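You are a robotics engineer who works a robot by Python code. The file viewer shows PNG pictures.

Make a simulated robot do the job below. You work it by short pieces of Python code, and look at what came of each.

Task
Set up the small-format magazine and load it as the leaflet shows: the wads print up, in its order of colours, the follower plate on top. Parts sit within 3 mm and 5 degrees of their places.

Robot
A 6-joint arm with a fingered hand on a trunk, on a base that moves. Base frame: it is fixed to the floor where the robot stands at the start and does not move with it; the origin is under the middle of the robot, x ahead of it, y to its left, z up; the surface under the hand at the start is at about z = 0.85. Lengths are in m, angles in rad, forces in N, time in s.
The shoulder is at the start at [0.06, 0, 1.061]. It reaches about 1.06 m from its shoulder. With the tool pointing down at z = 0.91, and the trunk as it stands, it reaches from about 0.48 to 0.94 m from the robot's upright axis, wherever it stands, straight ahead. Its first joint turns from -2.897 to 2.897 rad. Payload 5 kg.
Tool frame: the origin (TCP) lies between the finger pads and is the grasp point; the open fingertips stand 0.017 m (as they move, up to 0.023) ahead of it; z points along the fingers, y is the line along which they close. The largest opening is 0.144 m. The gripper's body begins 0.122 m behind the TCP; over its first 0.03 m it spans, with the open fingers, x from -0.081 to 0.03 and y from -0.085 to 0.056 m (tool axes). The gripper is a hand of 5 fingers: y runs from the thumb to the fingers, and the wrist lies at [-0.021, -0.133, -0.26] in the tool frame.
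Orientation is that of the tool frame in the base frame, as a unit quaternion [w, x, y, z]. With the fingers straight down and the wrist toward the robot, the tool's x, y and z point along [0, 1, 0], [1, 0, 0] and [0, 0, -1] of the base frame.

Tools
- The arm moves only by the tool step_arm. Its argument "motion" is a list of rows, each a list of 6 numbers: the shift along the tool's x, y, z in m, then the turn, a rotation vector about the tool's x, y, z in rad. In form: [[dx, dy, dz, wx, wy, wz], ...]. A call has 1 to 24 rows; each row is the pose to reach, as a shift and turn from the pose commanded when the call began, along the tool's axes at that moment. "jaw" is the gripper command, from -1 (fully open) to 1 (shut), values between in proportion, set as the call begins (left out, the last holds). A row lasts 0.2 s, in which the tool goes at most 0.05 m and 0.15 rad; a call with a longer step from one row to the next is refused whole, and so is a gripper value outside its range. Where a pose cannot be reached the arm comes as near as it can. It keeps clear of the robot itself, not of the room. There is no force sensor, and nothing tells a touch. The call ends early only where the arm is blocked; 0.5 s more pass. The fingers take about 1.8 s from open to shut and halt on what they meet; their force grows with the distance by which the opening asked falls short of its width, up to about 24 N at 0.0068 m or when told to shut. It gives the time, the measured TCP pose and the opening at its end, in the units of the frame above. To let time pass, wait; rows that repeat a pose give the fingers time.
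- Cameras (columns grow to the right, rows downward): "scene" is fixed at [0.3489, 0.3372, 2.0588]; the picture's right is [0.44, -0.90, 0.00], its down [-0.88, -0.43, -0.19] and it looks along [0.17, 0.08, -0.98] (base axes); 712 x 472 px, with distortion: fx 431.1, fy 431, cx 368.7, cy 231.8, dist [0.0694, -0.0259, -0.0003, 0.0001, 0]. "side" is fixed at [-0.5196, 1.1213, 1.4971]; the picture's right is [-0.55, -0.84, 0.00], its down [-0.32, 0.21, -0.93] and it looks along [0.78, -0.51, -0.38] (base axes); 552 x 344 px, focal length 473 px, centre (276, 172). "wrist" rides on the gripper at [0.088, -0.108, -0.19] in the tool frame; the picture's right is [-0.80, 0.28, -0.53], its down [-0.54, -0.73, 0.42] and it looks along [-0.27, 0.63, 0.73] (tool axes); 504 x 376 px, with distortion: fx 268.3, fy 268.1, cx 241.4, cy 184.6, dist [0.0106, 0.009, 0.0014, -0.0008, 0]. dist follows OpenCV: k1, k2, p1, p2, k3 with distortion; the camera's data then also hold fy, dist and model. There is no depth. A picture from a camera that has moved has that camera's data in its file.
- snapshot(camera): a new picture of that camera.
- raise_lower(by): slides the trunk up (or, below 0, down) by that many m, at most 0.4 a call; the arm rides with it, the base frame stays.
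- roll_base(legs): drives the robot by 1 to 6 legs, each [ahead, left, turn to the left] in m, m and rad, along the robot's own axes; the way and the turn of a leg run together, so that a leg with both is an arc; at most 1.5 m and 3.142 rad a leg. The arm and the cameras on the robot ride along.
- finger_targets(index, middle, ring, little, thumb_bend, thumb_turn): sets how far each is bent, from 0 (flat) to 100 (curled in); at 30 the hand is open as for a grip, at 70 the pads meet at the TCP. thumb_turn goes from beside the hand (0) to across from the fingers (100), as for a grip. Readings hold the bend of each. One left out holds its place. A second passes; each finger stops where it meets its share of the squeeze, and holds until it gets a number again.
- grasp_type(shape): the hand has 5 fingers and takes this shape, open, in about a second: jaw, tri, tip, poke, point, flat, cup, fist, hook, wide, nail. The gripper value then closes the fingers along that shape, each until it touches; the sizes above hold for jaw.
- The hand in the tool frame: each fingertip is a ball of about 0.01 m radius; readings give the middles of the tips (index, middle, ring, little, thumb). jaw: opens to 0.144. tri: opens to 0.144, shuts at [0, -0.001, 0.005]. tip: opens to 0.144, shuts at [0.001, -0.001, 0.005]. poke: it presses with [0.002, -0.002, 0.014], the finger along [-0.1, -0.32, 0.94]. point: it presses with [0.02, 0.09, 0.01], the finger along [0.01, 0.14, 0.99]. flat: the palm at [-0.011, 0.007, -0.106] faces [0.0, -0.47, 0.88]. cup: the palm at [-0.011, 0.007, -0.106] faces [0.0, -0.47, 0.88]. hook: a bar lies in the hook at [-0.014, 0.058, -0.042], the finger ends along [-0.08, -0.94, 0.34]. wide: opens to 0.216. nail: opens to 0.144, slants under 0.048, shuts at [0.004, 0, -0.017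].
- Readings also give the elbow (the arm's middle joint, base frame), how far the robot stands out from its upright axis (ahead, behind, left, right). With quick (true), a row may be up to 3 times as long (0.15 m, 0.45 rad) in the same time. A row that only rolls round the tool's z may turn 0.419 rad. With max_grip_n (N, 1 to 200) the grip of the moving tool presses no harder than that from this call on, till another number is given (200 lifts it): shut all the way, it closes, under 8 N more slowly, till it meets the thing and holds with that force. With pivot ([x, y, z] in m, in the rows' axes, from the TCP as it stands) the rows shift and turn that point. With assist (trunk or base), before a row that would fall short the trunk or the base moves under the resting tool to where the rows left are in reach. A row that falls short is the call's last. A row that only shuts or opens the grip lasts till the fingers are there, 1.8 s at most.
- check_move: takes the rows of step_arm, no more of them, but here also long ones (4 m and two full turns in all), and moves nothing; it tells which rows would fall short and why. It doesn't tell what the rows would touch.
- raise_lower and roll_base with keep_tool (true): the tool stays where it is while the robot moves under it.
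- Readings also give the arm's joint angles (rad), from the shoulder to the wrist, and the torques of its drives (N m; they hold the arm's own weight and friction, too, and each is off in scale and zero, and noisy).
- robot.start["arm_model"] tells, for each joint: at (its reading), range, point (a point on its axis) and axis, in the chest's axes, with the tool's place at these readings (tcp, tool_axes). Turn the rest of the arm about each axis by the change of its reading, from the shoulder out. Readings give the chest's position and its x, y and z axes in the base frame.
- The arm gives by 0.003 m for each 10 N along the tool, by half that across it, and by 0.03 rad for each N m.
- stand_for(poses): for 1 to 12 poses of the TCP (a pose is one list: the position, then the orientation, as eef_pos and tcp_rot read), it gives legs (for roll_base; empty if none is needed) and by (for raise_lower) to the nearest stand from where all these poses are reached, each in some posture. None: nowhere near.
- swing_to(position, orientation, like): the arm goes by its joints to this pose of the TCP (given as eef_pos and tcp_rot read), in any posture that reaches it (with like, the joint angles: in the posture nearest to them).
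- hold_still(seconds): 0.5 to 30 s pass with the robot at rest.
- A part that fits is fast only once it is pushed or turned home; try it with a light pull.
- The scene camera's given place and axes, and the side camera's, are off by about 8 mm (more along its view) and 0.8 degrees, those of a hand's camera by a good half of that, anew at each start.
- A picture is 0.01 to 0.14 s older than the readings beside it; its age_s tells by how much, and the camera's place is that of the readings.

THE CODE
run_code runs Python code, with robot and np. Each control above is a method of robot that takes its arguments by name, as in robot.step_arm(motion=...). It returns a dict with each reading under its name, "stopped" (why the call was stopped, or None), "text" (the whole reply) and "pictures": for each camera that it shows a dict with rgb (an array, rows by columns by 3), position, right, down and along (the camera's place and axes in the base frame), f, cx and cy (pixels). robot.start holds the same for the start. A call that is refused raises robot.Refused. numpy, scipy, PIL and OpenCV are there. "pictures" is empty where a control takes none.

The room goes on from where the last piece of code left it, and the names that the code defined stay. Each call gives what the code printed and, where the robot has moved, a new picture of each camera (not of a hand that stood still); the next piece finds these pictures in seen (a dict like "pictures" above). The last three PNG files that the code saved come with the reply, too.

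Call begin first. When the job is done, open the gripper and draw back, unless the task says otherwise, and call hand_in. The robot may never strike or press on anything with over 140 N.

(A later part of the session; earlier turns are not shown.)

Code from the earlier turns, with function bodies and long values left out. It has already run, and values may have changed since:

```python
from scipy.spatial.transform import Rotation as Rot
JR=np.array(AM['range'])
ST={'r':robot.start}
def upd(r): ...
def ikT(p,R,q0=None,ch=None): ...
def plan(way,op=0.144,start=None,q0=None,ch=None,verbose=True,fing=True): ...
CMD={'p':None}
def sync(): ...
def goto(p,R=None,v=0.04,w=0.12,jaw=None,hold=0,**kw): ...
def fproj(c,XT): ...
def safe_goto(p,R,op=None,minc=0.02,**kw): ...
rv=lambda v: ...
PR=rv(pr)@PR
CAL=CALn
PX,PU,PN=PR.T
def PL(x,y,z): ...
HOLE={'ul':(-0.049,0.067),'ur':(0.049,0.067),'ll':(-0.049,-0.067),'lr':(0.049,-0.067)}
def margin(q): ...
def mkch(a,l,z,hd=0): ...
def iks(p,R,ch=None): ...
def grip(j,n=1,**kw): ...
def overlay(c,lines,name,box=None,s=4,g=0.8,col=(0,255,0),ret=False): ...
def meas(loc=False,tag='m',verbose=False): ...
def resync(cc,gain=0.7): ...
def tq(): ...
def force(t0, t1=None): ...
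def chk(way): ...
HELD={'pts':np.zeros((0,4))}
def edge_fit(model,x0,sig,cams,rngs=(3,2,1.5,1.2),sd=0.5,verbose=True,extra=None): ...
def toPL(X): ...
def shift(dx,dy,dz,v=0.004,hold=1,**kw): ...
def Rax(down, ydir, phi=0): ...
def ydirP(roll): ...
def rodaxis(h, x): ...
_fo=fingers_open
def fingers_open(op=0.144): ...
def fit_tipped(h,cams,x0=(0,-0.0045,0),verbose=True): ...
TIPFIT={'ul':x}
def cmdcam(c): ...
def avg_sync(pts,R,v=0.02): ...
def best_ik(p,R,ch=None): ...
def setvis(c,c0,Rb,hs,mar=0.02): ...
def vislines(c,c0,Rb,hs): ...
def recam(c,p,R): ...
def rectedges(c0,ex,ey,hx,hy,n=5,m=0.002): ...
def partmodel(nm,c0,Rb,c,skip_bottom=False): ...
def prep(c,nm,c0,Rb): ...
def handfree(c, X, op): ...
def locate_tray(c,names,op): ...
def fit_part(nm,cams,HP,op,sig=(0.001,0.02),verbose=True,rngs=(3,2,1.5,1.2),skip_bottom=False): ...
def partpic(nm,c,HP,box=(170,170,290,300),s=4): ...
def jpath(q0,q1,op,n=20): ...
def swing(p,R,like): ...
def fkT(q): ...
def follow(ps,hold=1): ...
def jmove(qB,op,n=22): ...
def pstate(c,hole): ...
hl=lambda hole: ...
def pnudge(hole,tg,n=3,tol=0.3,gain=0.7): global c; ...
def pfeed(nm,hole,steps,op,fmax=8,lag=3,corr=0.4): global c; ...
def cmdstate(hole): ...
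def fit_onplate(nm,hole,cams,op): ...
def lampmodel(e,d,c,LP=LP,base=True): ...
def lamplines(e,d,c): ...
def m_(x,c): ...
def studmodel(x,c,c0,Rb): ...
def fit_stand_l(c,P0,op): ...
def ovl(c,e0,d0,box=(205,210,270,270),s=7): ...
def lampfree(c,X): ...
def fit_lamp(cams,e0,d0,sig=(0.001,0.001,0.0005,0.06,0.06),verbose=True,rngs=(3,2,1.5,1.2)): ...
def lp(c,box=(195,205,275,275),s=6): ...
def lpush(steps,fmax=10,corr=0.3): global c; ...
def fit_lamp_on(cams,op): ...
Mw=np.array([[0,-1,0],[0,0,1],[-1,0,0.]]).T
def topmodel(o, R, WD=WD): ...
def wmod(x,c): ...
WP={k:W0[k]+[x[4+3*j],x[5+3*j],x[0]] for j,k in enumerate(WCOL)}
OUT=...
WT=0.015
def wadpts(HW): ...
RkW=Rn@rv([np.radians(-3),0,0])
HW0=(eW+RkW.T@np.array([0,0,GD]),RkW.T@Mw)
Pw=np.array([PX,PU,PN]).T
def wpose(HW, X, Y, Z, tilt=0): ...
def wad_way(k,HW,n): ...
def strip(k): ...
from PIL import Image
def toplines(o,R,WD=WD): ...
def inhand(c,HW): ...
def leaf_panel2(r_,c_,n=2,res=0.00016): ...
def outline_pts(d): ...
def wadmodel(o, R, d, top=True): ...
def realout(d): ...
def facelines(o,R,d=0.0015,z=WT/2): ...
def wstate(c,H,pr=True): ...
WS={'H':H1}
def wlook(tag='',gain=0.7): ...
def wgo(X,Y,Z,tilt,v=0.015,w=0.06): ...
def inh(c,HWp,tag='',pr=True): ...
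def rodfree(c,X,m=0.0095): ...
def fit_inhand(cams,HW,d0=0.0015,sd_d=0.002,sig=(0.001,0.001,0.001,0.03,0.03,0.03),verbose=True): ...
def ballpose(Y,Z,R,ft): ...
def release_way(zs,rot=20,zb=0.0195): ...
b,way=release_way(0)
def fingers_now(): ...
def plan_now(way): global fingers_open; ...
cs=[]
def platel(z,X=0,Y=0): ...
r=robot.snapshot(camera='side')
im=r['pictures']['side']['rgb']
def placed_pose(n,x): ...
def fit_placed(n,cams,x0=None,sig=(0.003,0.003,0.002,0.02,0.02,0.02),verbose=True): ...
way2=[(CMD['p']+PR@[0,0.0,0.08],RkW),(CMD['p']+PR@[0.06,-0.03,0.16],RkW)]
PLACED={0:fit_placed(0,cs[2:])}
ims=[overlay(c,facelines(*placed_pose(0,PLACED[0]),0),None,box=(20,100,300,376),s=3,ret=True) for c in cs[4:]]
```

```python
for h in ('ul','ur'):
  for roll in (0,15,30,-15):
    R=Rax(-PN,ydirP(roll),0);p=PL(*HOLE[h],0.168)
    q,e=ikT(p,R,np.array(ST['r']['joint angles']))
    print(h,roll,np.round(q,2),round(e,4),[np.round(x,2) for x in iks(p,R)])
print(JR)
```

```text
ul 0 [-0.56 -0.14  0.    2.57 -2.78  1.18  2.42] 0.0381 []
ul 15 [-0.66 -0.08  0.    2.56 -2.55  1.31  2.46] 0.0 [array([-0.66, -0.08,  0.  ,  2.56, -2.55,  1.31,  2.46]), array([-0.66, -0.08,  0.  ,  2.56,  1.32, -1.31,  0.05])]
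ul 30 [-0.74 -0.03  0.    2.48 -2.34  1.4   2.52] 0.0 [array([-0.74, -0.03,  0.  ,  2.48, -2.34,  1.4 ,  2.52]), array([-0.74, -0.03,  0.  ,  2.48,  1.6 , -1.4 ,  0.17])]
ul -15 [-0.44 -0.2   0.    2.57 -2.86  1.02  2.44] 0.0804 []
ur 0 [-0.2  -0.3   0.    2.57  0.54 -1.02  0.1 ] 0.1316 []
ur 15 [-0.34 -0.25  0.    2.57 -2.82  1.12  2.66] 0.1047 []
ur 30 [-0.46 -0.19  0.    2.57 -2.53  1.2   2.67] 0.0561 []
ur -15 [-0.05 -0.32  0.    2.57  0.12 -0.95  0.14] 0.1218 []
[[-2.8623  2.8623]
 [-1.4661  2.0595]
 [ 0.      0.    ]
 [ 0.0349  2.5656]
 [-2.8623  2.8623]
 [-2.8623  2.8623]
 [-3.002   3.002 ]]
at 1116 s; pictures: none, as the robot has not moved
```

```python
res=[]
for a_ in (0.12,0.05,-0.03):
  for z_ in (1.177,1.05,0.9):
    ch=mkch(a_,0.074,z_)
    for h in ('ul','ur'):
      for roll in (45,60,75,90):
        R=Rax(-PN,ydirP(roll),0)
        qs=[q for q in iks(PL(*HOLE[h],0.168),R,ch) if q[5]>0]
        if qs:
            q2,e=ikT(PL(*HOLE[h],0.22),R,qs[0],ch)
            if e<1e-3:res.append((round(min(margin(qs[0]),margin(q2)),2),a_,z_,h,roll,np.round(qs[0],2)))
for x in sorted(res,key=lambda x:-x[0])[:25]:print(x)
print([x for x in res if x[1]==0.12])
```

```text
(np.float64(1.08), -0.03, 0.9, 'ul', 75, array([-0.59,  0.2 ,  0.  ,  1.32, -1.63,  1.56,  1.92]))
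(np.float64(1.05), -0.03, 0.9, 'ul', 60, array([-0.58,  0.12,  0.  ,  1.49, -1.69,  1.37,  1.89]))
(np.float64(1.04), -0.03, 0.9, 'ur', 75, array([-0.42,  0.06,  0.  ,  1.5 , -1.53,  1.35,  1.95]))
(np.float64(1.03), -0.03, 0.9, 'ul', 90, array([-0.59,  0.29,  0.  ,  1.14, -1.57,  1.75,  1.94]))
(np.float64(1.02), -0.03, 0.9, 'ur', 90, array([-0.42,  0.14,  0.  ,  1.34, -1.45,  1.53,  1.98]))
(np.float64(1.01), 0.05, 0.9, 'ul', 75, array([-0.69,  0.01,  0.  ,  1.55, -1.69,  1.66,  1.95]))
(np.float64(0.99), 0.05, 0.9, 'ur', 90, array([-0.5 , -0.07,  0.  ,  1.57, -1.5 ,  1.6 ,  2.02]))
(np.float64(0.93), 0.05, 0.9, 'ul', 90, array([-0.68,  0.09,  0.  ,  1.4 , -1.62,  1.82,  2.  ]))
(np.float64(0.92), -0.03, 0.9, 'ul', 45, array([-0.56,  0.04,  0.  ,  1.62, -1.77,  1.17,  1.86]))
(np.float64(0.9), -0.03, 0.9, 'ur', 60, array([-0.4 , -0.01,  0.  ,  1.64, -1.61,  1.15,  1.93]))
(np.float64(0.87), 0.05, 0.9, 'ul', 60, array([-0.69, -0.06,  0.  ,  1.69, -1.75,  1.49,  1.9 ]))
(np.float64(0.86), 0.12, 0.9, 'ul', 75, array([-0.8 , -0.13,  0.  ,  1.7 , -1.75,  1.8 ,  1.94]))
(np.float64(0.85), 0.05, 0.9, 'ur', 75, array([-0.5 , -0.14,  0.  ,  1.71, -1.58,  1.43,  1.97]))
(np.float64(0.83), 0.12, 0.9, 'ur', 90, array([-0.59, -0.24,  0.  ,  1.74, -1.56,  1.71,  2.01]))
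(np.float64(0.78), 0.12, 0.9, 'ul', 90, array([-0.78, -0.06,  0.  ,  1.57, -1.68,  1.93,  2.01]))
(np.float64(0.78), -0.03, 0.9, 'ur', 45, array([-0.36, -0.08,  0.  ,  1.76, -1.7 ,  0.93,  1.92]))
(np.float64(0.75), 0.05, 0.9, 'ul', 45, array([-0.66, -0.14,  0.  ,  1.82, -1.81,  1.3 ,  1.85]))
(np.float64(0.73), 0.12, 0.9, 'ul', 60, array([-0.8 , -0.21,  0.  ,  1.83, -1.81,  1.64,  1.87]))
(np.float64(0.72), 0.05, 0.9, 'ur', 60, array([-0.48, -0.22,  0.  ,  1.84, -1.65,  1.25,  1.93]))
(np.float64(0.7), 0.12, 0.9, 'ur', 75, array([-0.6 , -0.31,  0.  ,  1.86, -1.63,  1.56,  1.95]))
(np.float64(0.69), -0.03, 1.05, 'ul', 60, array([-0.58,  0.17,  0.  ,  1.79, -1.84,  1.29,  2.31]))
(np.float64(0.67), -0.03, 1.05, 'ul', 75, array([-0.59,  0.22,  0.  ,  1.67, -1.68,  1.4 ,  2.34]))
(np.float64(0.64), 0.05, 1.05, 'ul', 75, array([-0.69,  0.05,  0.  ,  1.88, -1.71,  1.5 ,  2.37]))
(np.float64(0.63), -0.03, 1.05, 'ul', 90, array([-0.59,  0.27,  0.  ,  1.54, -1.54,  1.51,  2.37]))
(np.float64(0.61), 0.12, 0.9, 'ul', 45, array([-0.78, -0.29,  0.  ,  1.95, -1.85,  1.45,  1.79]))
[(np.float64(0.12), 0.12, 1.177, 'ul', 45, array([-0.78,  0.01,  0.  ,  2.39, -2.14,  1.46,  2.59])), (np.float64(0.22), 0.12, 1.177, 'ul', 60, array([-0.8 ,  0.04,  0.  ,  2.3 , -1.95,  1.49,  2.66])), (np.float64(0.27), 0.12, 1.177, 'ul', 75, array([-0.8 ,  0.07,  0.  ,  2.2 , -1.77,  1.51,  2.73])), (np.float64(0.19), 0.12, 1.177, 'ul', 90, array([-0.78,  0.08,  0.  ,  2.11, -1.59,  1.51,  2.81])), (np.float64(0.03), 0.12, 1.177, 'ur', 60, array([-0.59, -0.12,  0.  ,  2.48, -2.04,  1.3 ,  2.75])), (np.float64(0.13), 0.12, 1.177, 'ur', 75, array([-0.6 , -0.1 ,  0.  ,  2.39, -1.82,  1.31,  2.79])), (np.float64(0.17), 0.12, 1.177, 'ur', 90, array([-0.59, -0.09,  0.  ,  2.29, -1.61,  1.32,  2.84])), (np.float64(0.3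), 0.12, 1.05, 'ul', 45, array([-0.78, -0.21,  0.  ,  2.25, -1.99,  1.42,  2.21])), (np.float64(0.4), 0.12, 1.05, 'ul', 60, array([-0.8 , -0.15,  0.  ,  2.15, -1.86,  1.54,  2.28])), (np.float64(0.52), 0.12, 1.05, 'ul', 75, array([-0.8 , -0.09,  0.  ,  2.03, -1.73,  1.63,  2.36])), (np.float64(0.56), 0.12, 1.05, 'ul', 90, array([-0.78, -0.05,  0.  ,  1.92, -1.59,  1.69,  2.44])), (np.float64(0.14), 0.12, 1.05, 'ur', 45, array([-0.54, -0.4 ,  0.  ,  2.41, -1.99,  1.15,  2.28])), (np.float64(0.24), 0.12, 1.05, 'ur', 60, array([-0.59, -0.33,  0.  ,  2.31, -1.84,  1.29,  2.32])), (np.float64(0.34), 0.12, 1.05, 'ur', 75, array([-0.6 , -0.28,  0.  ,  2.2 , -1.69,  1.4 ,  2.38])), (np.float64(0.45), 0.12, 1.05, 'ur', 90, array([-0.59, -0.23,  0.  ,  2.1 , -1.54,  1.48,  2.44])), (np.float64(0.61), 0.12, 0.9, 'ul', 45, array([-0.78, -0.29,  0.  ,  1.95, -1.85,  1.45,  1.79])), (np.float64(0.73), 0.12, 0.9, 'ul', 60, array([-0.8 , -0.21,  0.  ,  1.83, -1.81,  1.64,  1.87])), (np.float64(0.86), 0.12, 0.9, 'ul', 75, array([-0.8 , -0.13,  0.  ,  1.7 , -1.75,  1.8 ,  1.94])), (np.float64(0.78), 0.12, 0.9, 'ul', 90, array([-0.78, -0.06,  0.  ,  1.57, -1.68,  1.93,  2.01])), (np.float64(0.48), 0.12, 0.9, 'ur', 45, array([-0.54, -0.47,  0.  ,  2.09, -1.73,  1.16,  1.81])), (np.float64(0.58), 0.12, 0.9, 'ur', 60, array([-0.59, -0.39,  0.  ,  1.98, -1.69,  1.38,  1.88])), (np.float64(0.7), 0.12, 0.9, 'ur', 75, array([-0.6 , -0.31,  0.  ,  1.86, -1.63,  1.56,  1.95])), (np.float64(0.83), 0.12, 0.9, 'ur', 90, array([-0.59, -0.24,  0.  ,  1.74, -1.56,  1.71,  2.01]))]
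at 1116 s; pictures: none, as the robot has not moved
```

```python
r=upd(robot.grasp_type(shape='tri'));grip(0.55,3,max_grip_n=200);print(ST['r']['fingertips'],ST['r']['opening'])
sync()
Rt=Rax(-PN,ydirP(75),0)
e_,d_=rodaxis('ul',TIPFIT['ul'][:3]);print(toPL(e_+d_*0.19))
pre=PL(-0.050,0.0625,0.23)-Rt@[0,0.002,0]
way=[(PL(-0.03,0.08,0.27),Rot.from_rotvec(0.5*Rot.from_matrix(Rt@CMD['R'].T).as_rotvec()).as_matrix()@CMD['R']),(pre,Rt),(pre-PN*0.075,Rt)]
plan(way,op=0.03);print(chk(way))
```

```text
[[0.0121, 0.026, 0.0061], [-0.0121, 0.0263, 0.0048], [-0.0357, -0.0109, -0.0781], [-0.0518, -0.0117, -0.088], [0.0001, -0.0281, 0.005]] 0.0307
[-0.0501  0.0624  0.1604]
ik 0.0000 dq 0.16 [-0.67 -0.48  0.    2.33 -1.37  1.06  1.69] {}
ik 0.0000 dq 0.10 [-0.91 -0.08  0.    2.26 -1.74  1.64  2.62] {'rod_ul': (0.035, 11)}
ik 0.0000 dq 0.05 [-0.79  0.1   0.    2.19 -1.77  1.49  2.77] {'rod_ur': (0.03, 17), 'rod_ul': (0.002, 11)}
every row is in reach
fingertips at the last pose, as now bent (base frame): [[0.625, 0.421, 1.177], [0.612, 0.41, 1.159], [0.522, 0.413, 1.184], [0.505, 0.406, 1.178], [0.594, 0.463, 1.157]]
at 1119 s; pictures: scene, wrist, side
```

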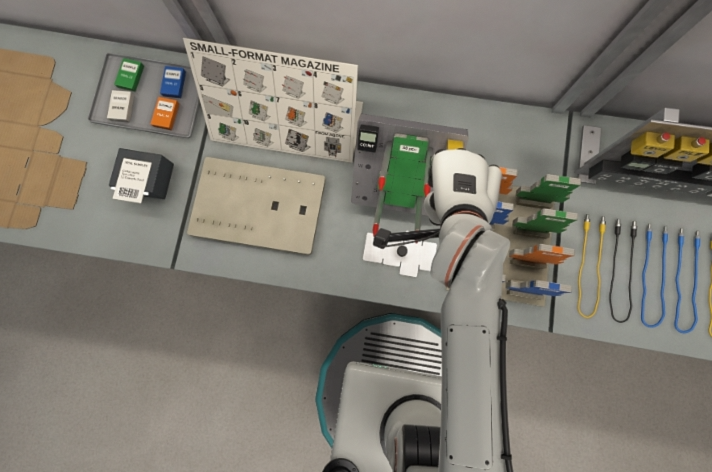

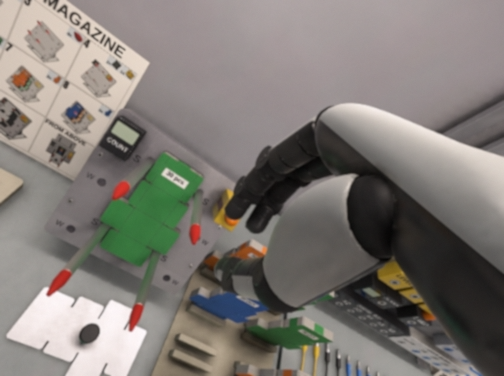

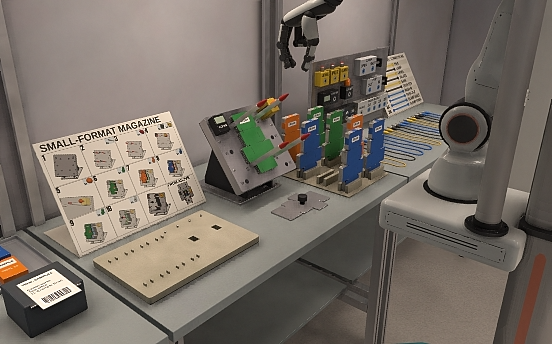

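```python
goto(*way[0],v=0.03,w=0.12);goto(*way[1],v=0.03,w=0.1,hold=1)
ca=meas(True,verbose=True);resync(ca)
goto(pre-PN*0.03,Rt,v=0.01,hold=1);cb=meas(True,verbose=True);resync(cb)
xa=fit_tipped('ul',[ca,cb],x0=TIPFIT['ul'][:3]);print(TIPFIT['ul']*1000)
print(toPL(cb['tp'])*1000)
```

```text
locate n=4 dp [ 0.01  0.27 -0.05] dr [ 0.04 -0.02 -0.07] rms 0.16
locate n=3 dp [ 0.57  0.14 -0.44] dr [ 0.04 -0.02 -0.02] rms 0.17
fit [-2.17 -3.9   2.21 38.27  0.16] sd [ 0.89  0.37  1.74 23.14 15.51] n [41, 23] rms 0.32
[ -1.0758  -4.4358   0.4125  45.6185 -14.7602]
[-52.4229  61.0248 200.6894]
at 1125 s; pictures: scene, wrist, side
```

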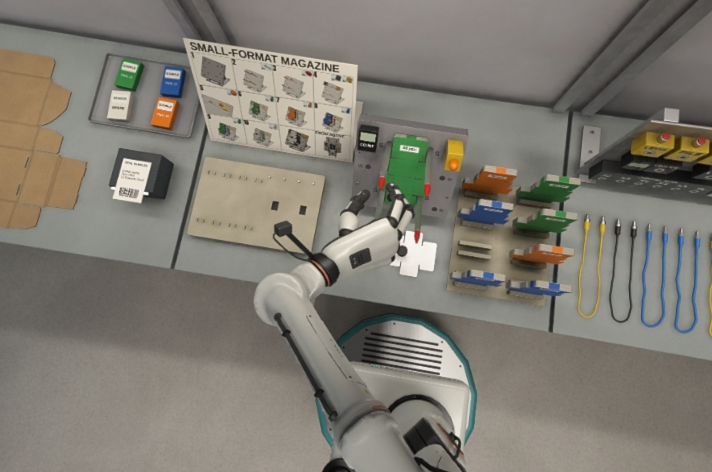

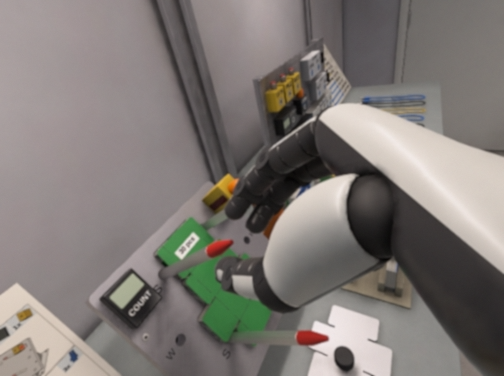

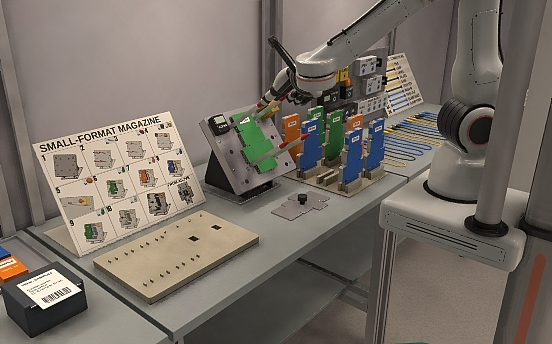

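```python
pg=PL(-0.0501,0.0628,0.167)-Rt@[0,0.002,0]
goto(pg,Rt,v=0.008,hold=2);c0=meas(True);print(resync(c0,0.5),toPL(c0['tp'])*1000)
goto(pg,Rt,v=0.004,hold=2);cpre=meas(True);t0=tq()
grip(1,4,max_grip_n=7);print(ST['r']['fingertips'],force(t0)@PR)
grip(1,3,max_grip_n=22);print(ST['r']['fingertips'],force(t0)@PR)
shift(1.0,4.0,0,v=0.002);c1=meas(True);print(toPL(c1['tp'])*1000,force(t0)@PR)
cs=[cpre,c1]
for i in range(4):
    shift(0,0,-2.5,v=0.0025);c=meas(True);F_=force(t0)@PR;cs.append(c)
    tips=np.array(ST['r']['fingertips'])
    print(i,np.round(toPL(c['tp'])*1000,1),np.round(F_,1),np.round(toPL(c['tp']+c['tR']@tips[[0,1,4]].mean(0))*1000,1),np.round(tips[[0,1,4],1:]*1000,1).tolist())
    if F_[2]>30 or np.linalg.norm(F_[:2])>12:break
Image.fromarray(np.hstack([overlay(c,[],None,box=(150,180,280,310),s=5,ret=True) for c in (cs[0],cs[1],cs[-1])])).save('w1.png')
```

```text
(array([ 0.1601, -0.9629, -0.1383]), array([-0.1723,  0.1079, -0.0243])) [-51.0696  62.2744 166.7857]
[[0.0121, 0.0093, 0.006], [-0.013, 0.0108, 0.0059], [-0.0353, -0.0083, -0.0929], [-0.053, -0.0079, -0.1008], [-0.0006, -0.0148, 0.004]] [ 0.3356  1.1357 -0.05  ]
[[0.0133, 0.0068, 0.0056], [-0.0127, 0.0098, 0.0042], [-0.0349, -0.0062, -0.0922], [-0.053, -0.0079, -0.1008], [-0.0006, -0.0125, 0.0029]] [0.6021 0.6512 0.9254]
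[-50.9727  66.2915 166.5543] [0.5144 0.3194 0.0744]
0 [-51.2  65.8 166.9] [ 0.9 -0.2  7.1] [-49.3  66.  161.6] [[7.3, 5.7], [10.0, 5.9], [-11.8, 4.1]]
1 [-51.3  66.  166.6] [ 0.6 -0.3 12.2] [-49.4  66.2 161.4] [[7.3, 5.7], [10.0, 5.9], [-11.8, 4.1]]
2 [-50.9  66.  166.6] [-0.1 -0.2 18. ] [-49.   66.3 161.7] [[7.3, 5.7], [10.4, 5.0], [-11.8, 4.1]]
3 [-50.5  66.8 166.5] [-1.7 -0.3 22.1] [-48.5  67.1 161.6] [[7.3, 5.7], [10.4, 5.0], [-11.8, 4.1]]
at 1135 s; pictures: scene, wrist, side, w1.png
```

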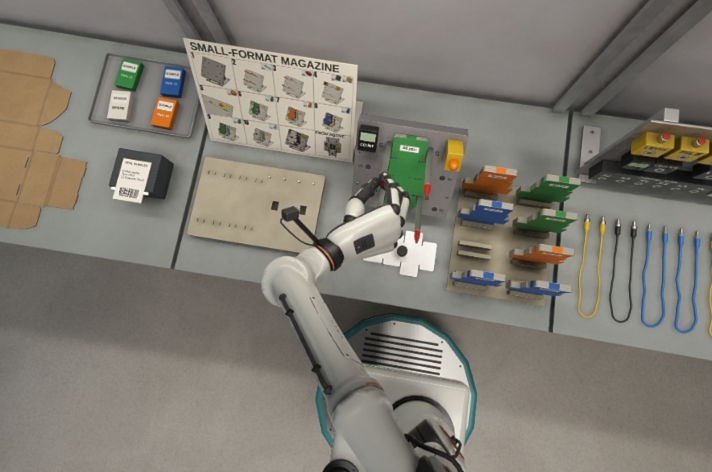

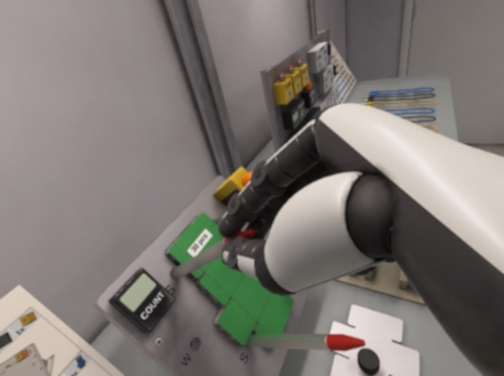

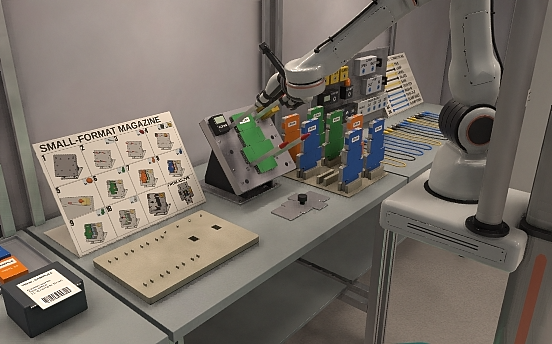

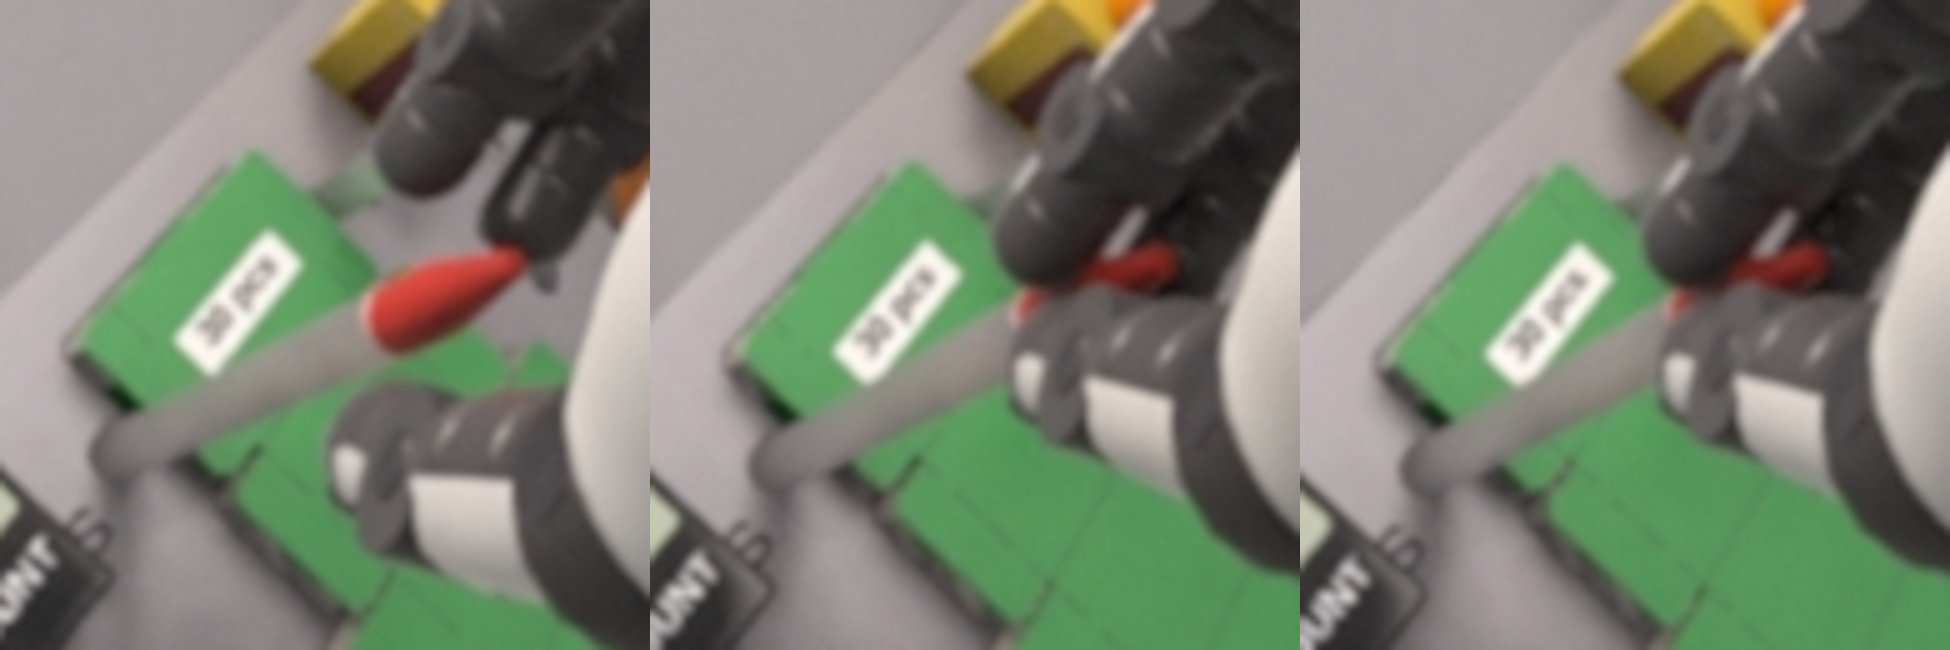

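```python
nz=4
for i in range(4):
    shift(-0.3,-0.2,-2.5,v=0.0025);nz+=1;c=meas(True);F_=force(t0)@PR;cs.append(c)
    tips=np.array(ST['r']['fingertips'])
    print(i,np.round(toPL(c['tp'])*1000,1),np.round(F_,1),np.round(toPL(c['tp']+c['tR']@tips[[0,1,4]].mean(0))*1000,1),np.round(tips[[0,1,4],1:]*1000,1).tolist())
    if F_[2]>40 or np.linalg.norm(F_[:2])>10 or toPL(c['tp'])[2]<0.162:break
cmax=c
for i in range(nz):
    shift(0.15,0.1,2.5,v=0.0025,hold=0);F_=force(t0)@PR;print(np.round(F_,1),end=' ')
    if F_[2]<4:break
c=meas(True);print(toPL(c['tp'])*1000);cs.append(c)
Image.fromarray(np.hstack([overlay(c,[],None,box=(150,180,280,310),s=5,ret=True) for c in (cs[1],cmax,cs[-1])])).save('w1.png')
```

```text
0 [-51.   65.9 165.5] [-1.3 -0.3 28.1] [-49.   66.2 160.5] [[7.3, 5.7], [10.4, 5.0], [-11.8, 4.1]]
1 [-51.1  66.2 165.2] [-2.  -0.7 34.6] [-49.1  66.5 160.2] [[7.3, 5.7], [10.4, 5.0], [-11.8, 4.1]]
SHORT clock: 1136.7
eef_pos: [0.5983, 0.4359, 1.1762]
tcp_rot: [-0.009, 0.863, 0.241, 0.443]
opening: 0.0012
shape: tri
bend: [70.0, 70.0, 100.0, 100.0, 69.0, 100.0]
fingertips: [[0.0124, 0.0074, 0.0051], [-0.0132, 0.0104, 0.005], [-0.0349, -0.0062, -0.0922], [-0.053, -0.0079, -0.1008], [0.0001, -0.0118, 0.0041]]
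joint angles: [-0.796, 0.089, 0.0, 2.183, -1.768, 1.497, 2.754]
joint torques: [8.29, -7.21, 1.0, -16.42, -2.81, -3.14, -0.53]
elbow: [0.1797, 0.1835, 1.5256]
joints allow a turn about the tool's z of: [0.873, -1.047]
trunk travel left (down, up): [-0.586, 0.004]
robot x, y, heading: [0.0942, 0.1049, 0.294]
stands out: [0.61, 0.32, 0.36, 0.319]
chest position: [0.0877, 0.1048, 1.1763]
chest axes: [[0.9566, 0.2915, 0.0033], [-0.2915, 0.9566, -0.0008], [-0.0034, -0.0002, 1.0]]
Traceback (most recent call last):
  File "code208", line 3, in <module>
    shift(-0.3,-0.2,-2.5,v=0.0025);nz+=1;c=meas(True);F_=force(t0)@PR;cs.append(c)
    ~~~~~^^^^^^^^^^^^^^^^^^^^^^^^^
  File "code54", line 21, in shift
    return goto(CMD['p']+PR@np.array([dx,dy,dz])/1000,v=v,hold=hold,**kw)
  File "code5", line 81, in goto
    print('SHORT',r['text']); sync(); raise RuntimeError('short')
                                      ^^^^^^^^^^^^^^^^^^^^^^^^^^^
RuntimeError: short
at 1137 s; pictures: scene, wrist, side
```

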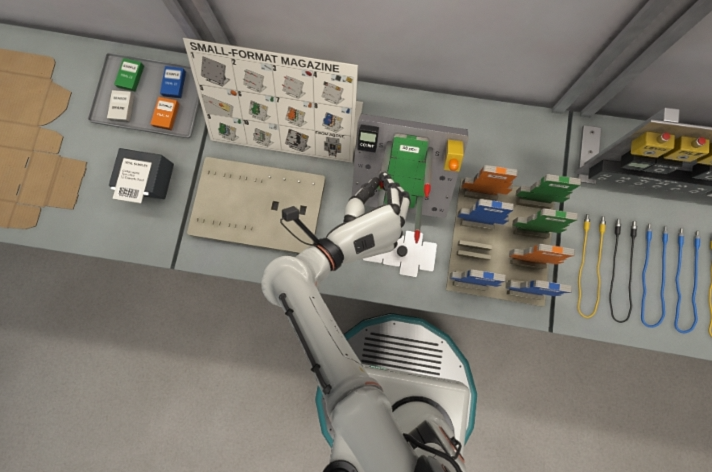

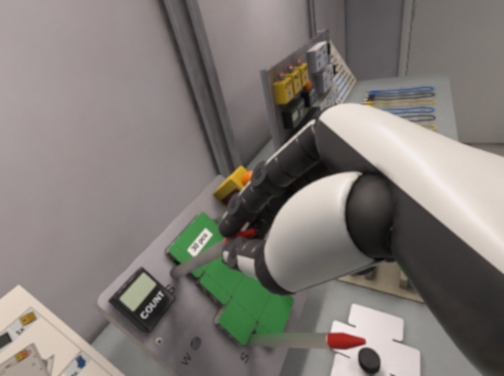

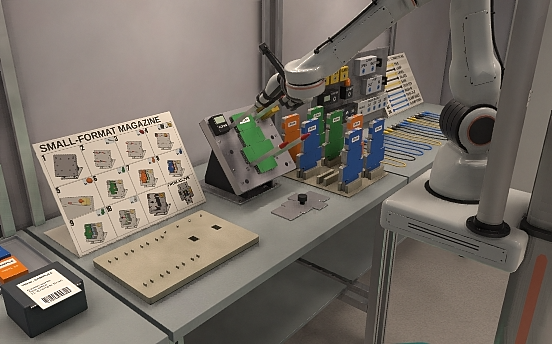

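```python
print(force(t0)@PR)
CMD['p']=pg+PR@np.array([0.1,3.4,-17.5])/1000;CMD['R']=Rt
cmax=meas(True);print(toPL(cmax['tp'])*1000)
shift(0.3,0.2,6,v=0.003,hold=0);print(np.round(force(t0)@PR,1))
for i in range(5):
    shift(0.12,0.08,2.2,v=0.0025,hold=1);F_=force(t0)@PR;print(np.round(F_,1),end=' ')
    if F_[2]<5:break
c=meas(True);print(toPL(c['tp'])*1000,toPL(CMD['p'])*1000);cs.append(c)
Image.fromarray(np.hstack([overlay(c,[],None,box=(150,180,280,310),s=5,ret=True) for c in (cs[1],cmax,cs[-1])])).save('w1.png')
```

```text
[-2.1335  0.111  43.0932]
[-50.8073  65.9191 165.148 ]
[-1.  0. 26.]
[-1.   1.1 18.3] [-0.1  0.2 15. ] [-0.3 -0.2 12.5] [ 0.2 -0.4  7.5] [ 0.2 -1.3  2.1] [-50.4913  66.275  166.6052] [-51.0319  66.2824 166.5   ]
at 1141 s; pictures: scene, wrist, side, w1.png
```

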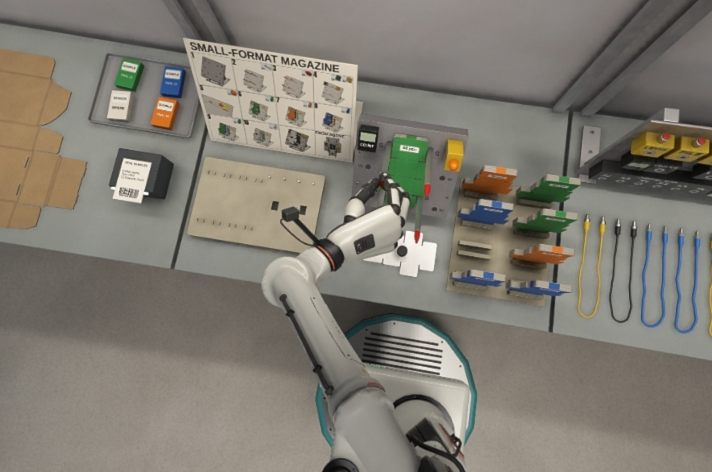

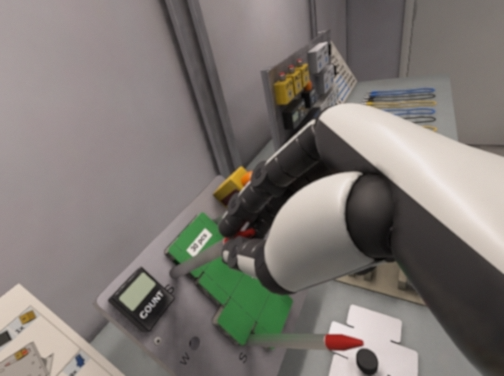

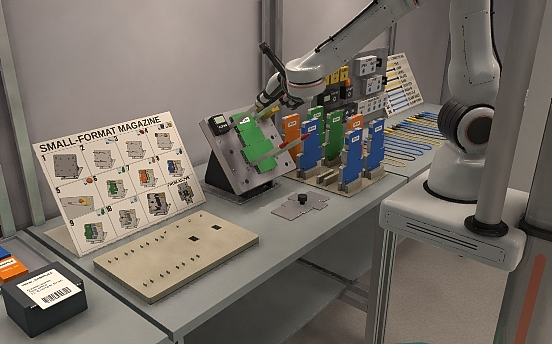

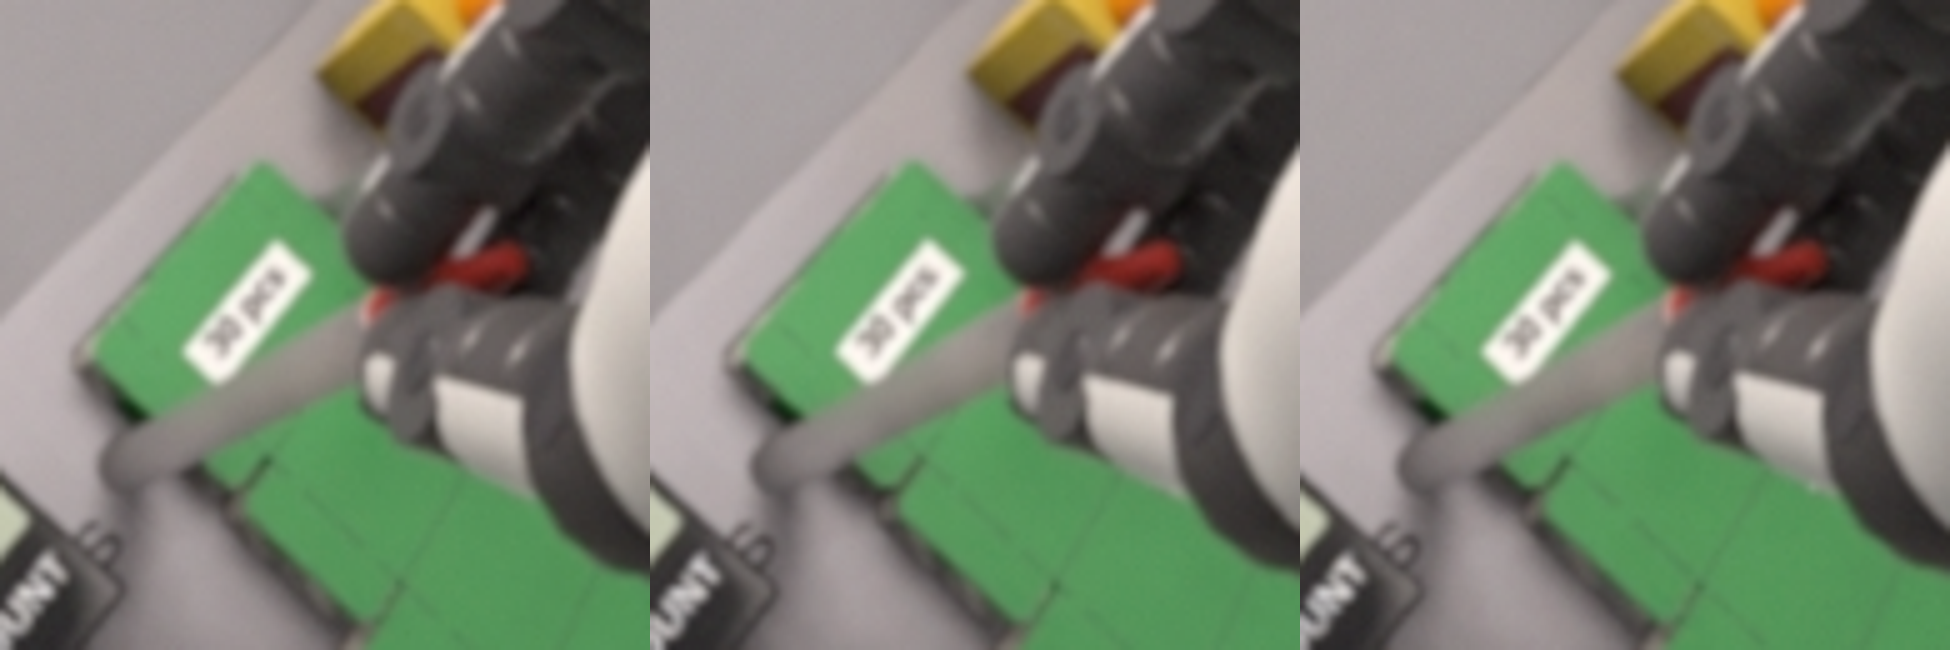

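```python
grip(0.55,3,max_grip_n=200);print(ST['r']['fingertips'])
c0=meas(True)
goto(pre-PN*0.03,Rt,v=0.008,hold=1);cb2=meas(True);resync(cb2,0.5)
goto(pre,Rt,v=0.015,hold=1);ca2=meas(True)
goto(*way[0],v=0.03,w=0.1,hold=1);cc2=meas(True)
xb=fit_tipped('ul',[ca2,cb2,cc2],x0=TIPFIT['ul'][:3]);print(TIPFIT['ul']*1000)
Image.fromarray(np.hstack([overlay(c,[],None,box=(150,190,280,320),s=5,ret=True) for c in (cb,cb2)])).save('w1.png')
```

```text
[[0.0117, 0.026, 0.0065], [-0.0131, 0.0259, 0.006], [-0.0351, -0.0096, -0.0792], [-0.0513, -0.0126, -0.0883], [-0.0002, -0.0279, 0.0043]]
fit [ 0.12 -4.6  -0.68 26.49 -1.77] sd [ 0.37  0.22  0.8  12.33  9.86] n [39, 20, 46] rms 0.29
[ -1.0758  -4.4358   0.4125  45.6185 -14.7602]
at 1148 s; pictures: scene, wrist, side, w1.png
```

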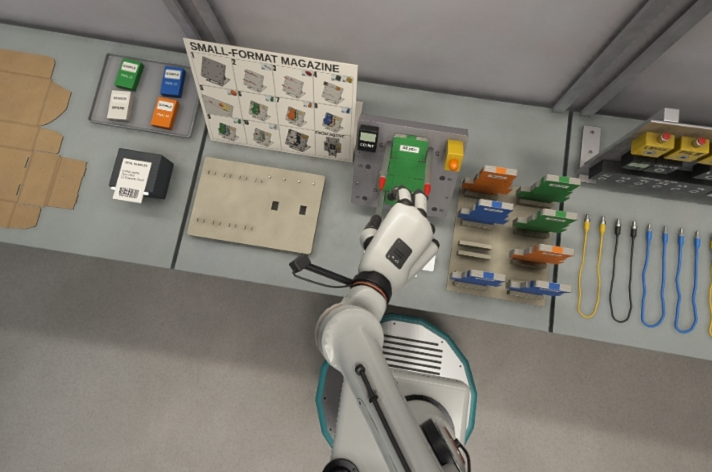

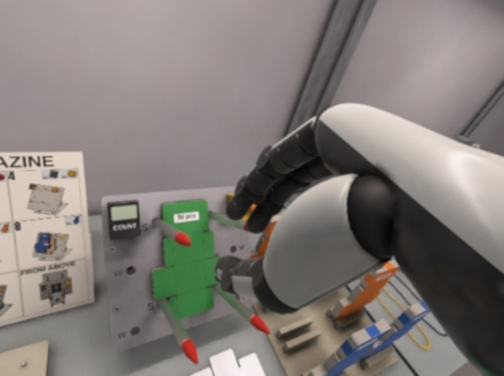

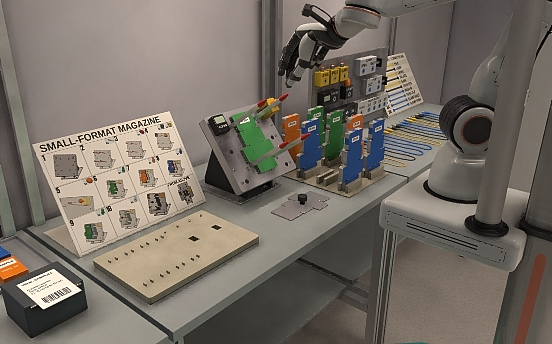

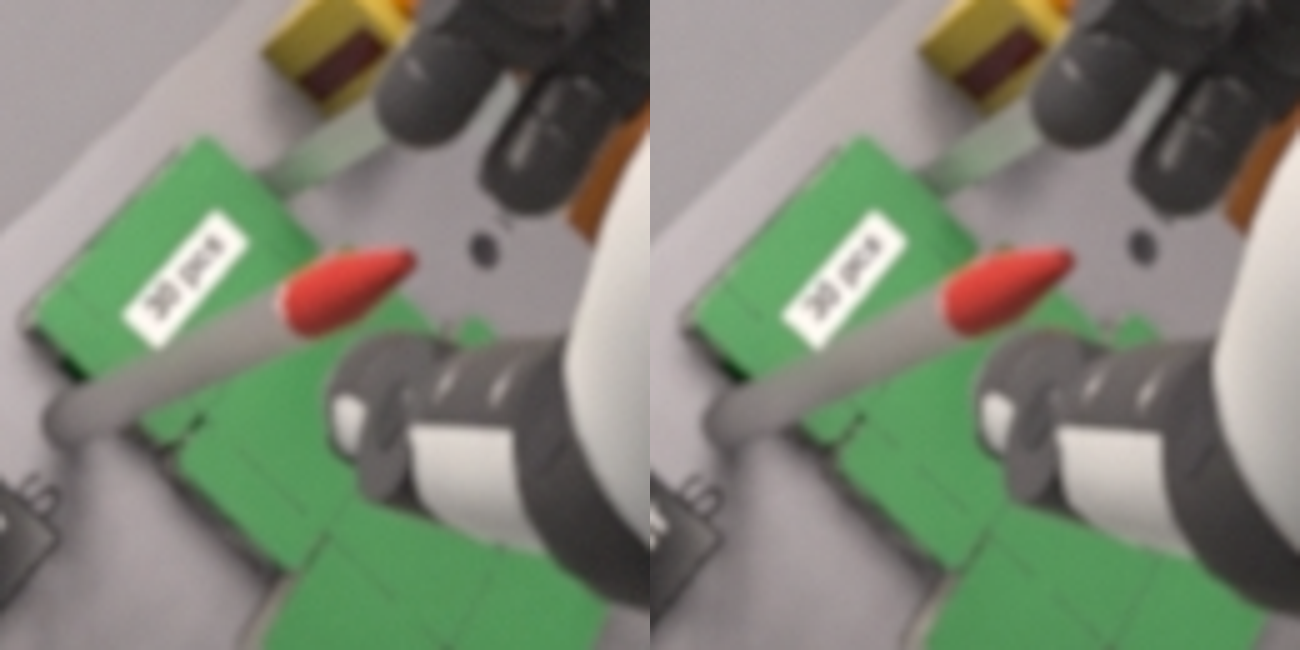

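```python
TIPFIT['ul']=xb
def over_wad(k):
    pk=WP[k]-RkW@HW0[0]
    if abs(ST['r']['opening']-0.034)>0.004 or ST['r']['shape']!='tri':
        grip(0.5,3,max_grip_n=200)
    p0=CMD['p'];zt=max(p0[2],1.15)
    way=[(np.r_[pk[:2],zt],RkW),(pk+[0,0,0.06],RkW)]
    t=chk(way+[(pk,RkW)]).split('\n')[0];print(t)
    assert t.startswith('every row'),t
    safe_goto(*way[0],op=0.036,minc=0.02,v=0.035)
    safe_goto(*way[1],op=0.036,minc=0.012,v=0.03,hold=1)
    safe_goto(pk+[0,0,0.035],RkW,op=0.036,minc=0.005,v=0.015,hold=1)
    c=meas(False);return pk,c
goto(PL(0.06,0.12,0.24),RkW,v=0.03,w=0.1)
k=(2,1);pk,c=over_wad(k)
print(c['tp']-CMD['p'],ST['r']['joint angles'],ST['r']['opening'])
overlay(c,toplines(WP[k],Mw),'w1.png',box=(110,160,330,340),s=4)
```

```text
every row is in reach
[ 0.0011 -0.0004 -0.0001] [0.607, 0.22, 0.0, 1.894, 0.602, 0.649, -1.342] 0.0329
at 1156 s; pictures: scene, wrist, side, w1.png
```

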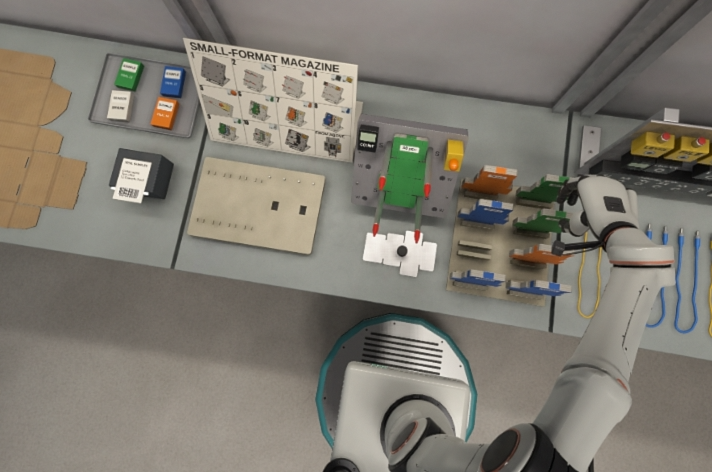

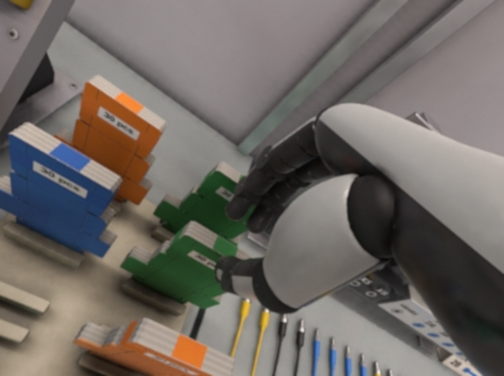

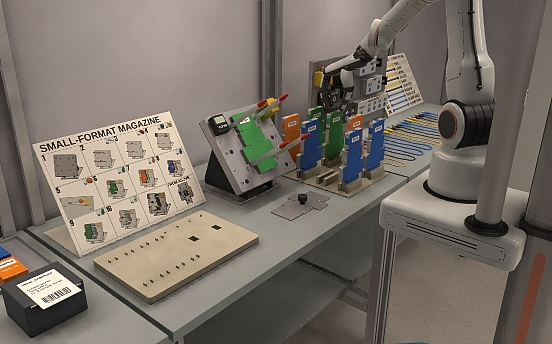

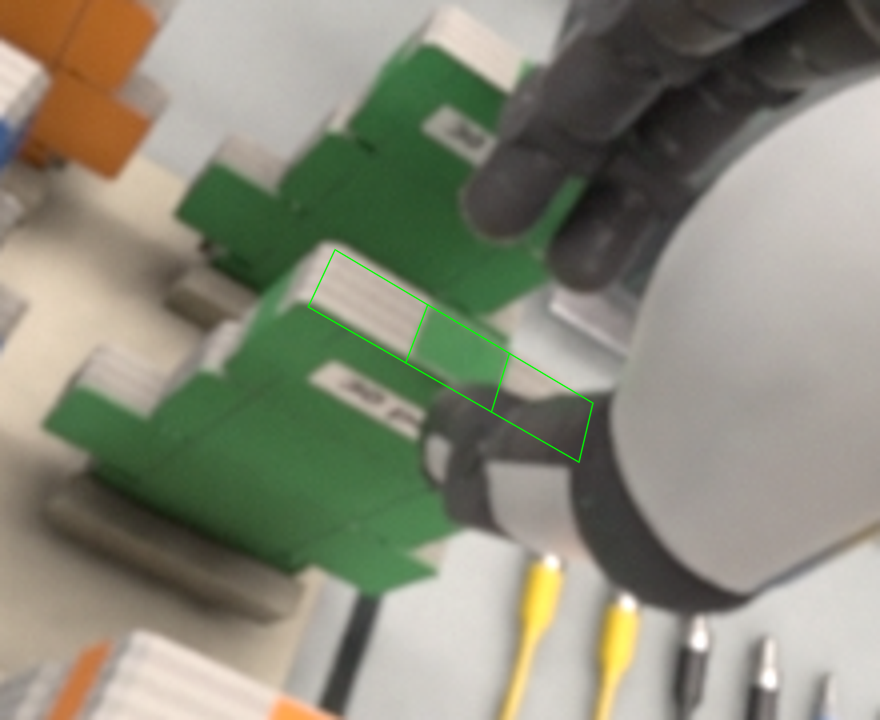

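```python
def pick_wad(k,pk):
    avg_sync([pk+[0,0,0.03],pk+[0,0,0.02],pk+[0,0,0.012]],RkW,v=0.012)
    goto(pk,RkW,v=0.008,hold=2);c0=meas(False)
    Hg=(c0['tR'].T@(WP[k]-c0['tp']),c0['tR'].T@Mw)
    grip(1,3,max_grip_n=7);r=grip(1,3,max_grip_n=18);print('opening',r['opening'],np.array(r['fingertips'])[[0,1,4]].tolist())
    assert 0.006<r['opening']<0.014
    goto(pk+[0,0,0.01],RkW,v=0.006);goto(pk+[0,0,0.05],RkW,v=0.01,hold=1);c1=meas(False)
    strip(k)
    Hp=(0.5*(Hg[0]+np.array([0.0004,-0.0007,-0.0093])),HW0[1])
    H,_=fit_inhand([c1],Hp,d0=-0.0002,sd_d=0.0002,sig=(0.0015,0.001,0.001,0.03,0.03,0.03))
    goto(pk+[0,0,0.13],RkW,v=0.025,hold=1);c2=meas(False)
    H,_=fit_inhand([c1,c2],(Hp[0],H[1]),d0=-0.0002,sd_d=0.0002,sig=(0.0015,0.0007,0.001,0.03,0.03,0.03))
    WS['pin']=H[0]-H[1]@[0,0.013,0];WS['H']=inh(c2,H);HELD['pts']=wadpts(WS['H']);print()
    return c0,c1,c2
c0,c1,c2=pick_wad(k,pk)
Image.fromarray(np.hstack([overlay(c,facelines(*inhand(c,WS['H']),0),None,box=(110,185,290,320),s=5,ret=True) for c in (c1,c2)])).save('w1.png')
n=1
way=[(pk+[0,0,0.225],RkW),wpose(WS['H'],0.06,-0.06,0.26,15),wpose(WS['H'],0,-0.1,0.205,12)]
plan(way,op=0.012);print(chk(way))
```

```text
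offsets [[0.8, 0.1, -0.7], [1.3, 0.6, -1.4], [0.7, 0.4, -0.6]] [ 0.12 -0.02 -0.04]
opening 0.0086 [[0.0128, 0.0118, 0.0056], [-0.0128, 0.0122, 0.0059], [0.0005, -0.0181, 0.0038]]
fit [-0.37 -0.22  1.    9.56 -1.51  2.2  -0.19] sd [0.33 0.66 0.45 1.93 3.22 2.38 0.16] n [53] rms 0.29
fit [-0.44  0.    1.18  0.21  0.58 -0.96 -0.21] sd [0.26 0.51 0.34 1.38 2.32 1.64 0.14] n [52, 54] rms 0.28
 in hand: o [ 0.9 -1.6 -8.7] rot [ 0.55 -0.02  0.05] | 
ik 0.0000 dq 0.05 [ 0.61  0.1   0.    1.56  0.18  1.09 -1.08] {'board': (0.029, 25), 'w20t': (0.034, 59)}
ik 0.0000 dq 0.05 [-0.09 -0.11  0.    1.6  -0.51  1.63 -0.4 ] {'board': (0.052, 43), 'rod_lr': (0.053, 55), 'w20t': (0.04, 55), 'w11t': (0.045, 50)}
ik 0.0000 dq 0.04 [-0.21  0.02  0.    1.63 -0.49  1.5  -0.21] {'rod_ur': (0.05, 15), 'rod_lr': (0.03, 49), 'rod_ul': (0.05, 14), 'rod_ll': (0.03, 56)}
every row is in reach
fingertips at the last pose, as now bent (base frame): [[0.564, 0.384, 1.235], [0.573, 0.359, 1.234], [0.599, 0.344, 1.332], [0.606, 0.328, 1.34], [0.543, 0.363, 1.248]]
at 1166 s; pictures: scene, wrist, side, w1.png
```

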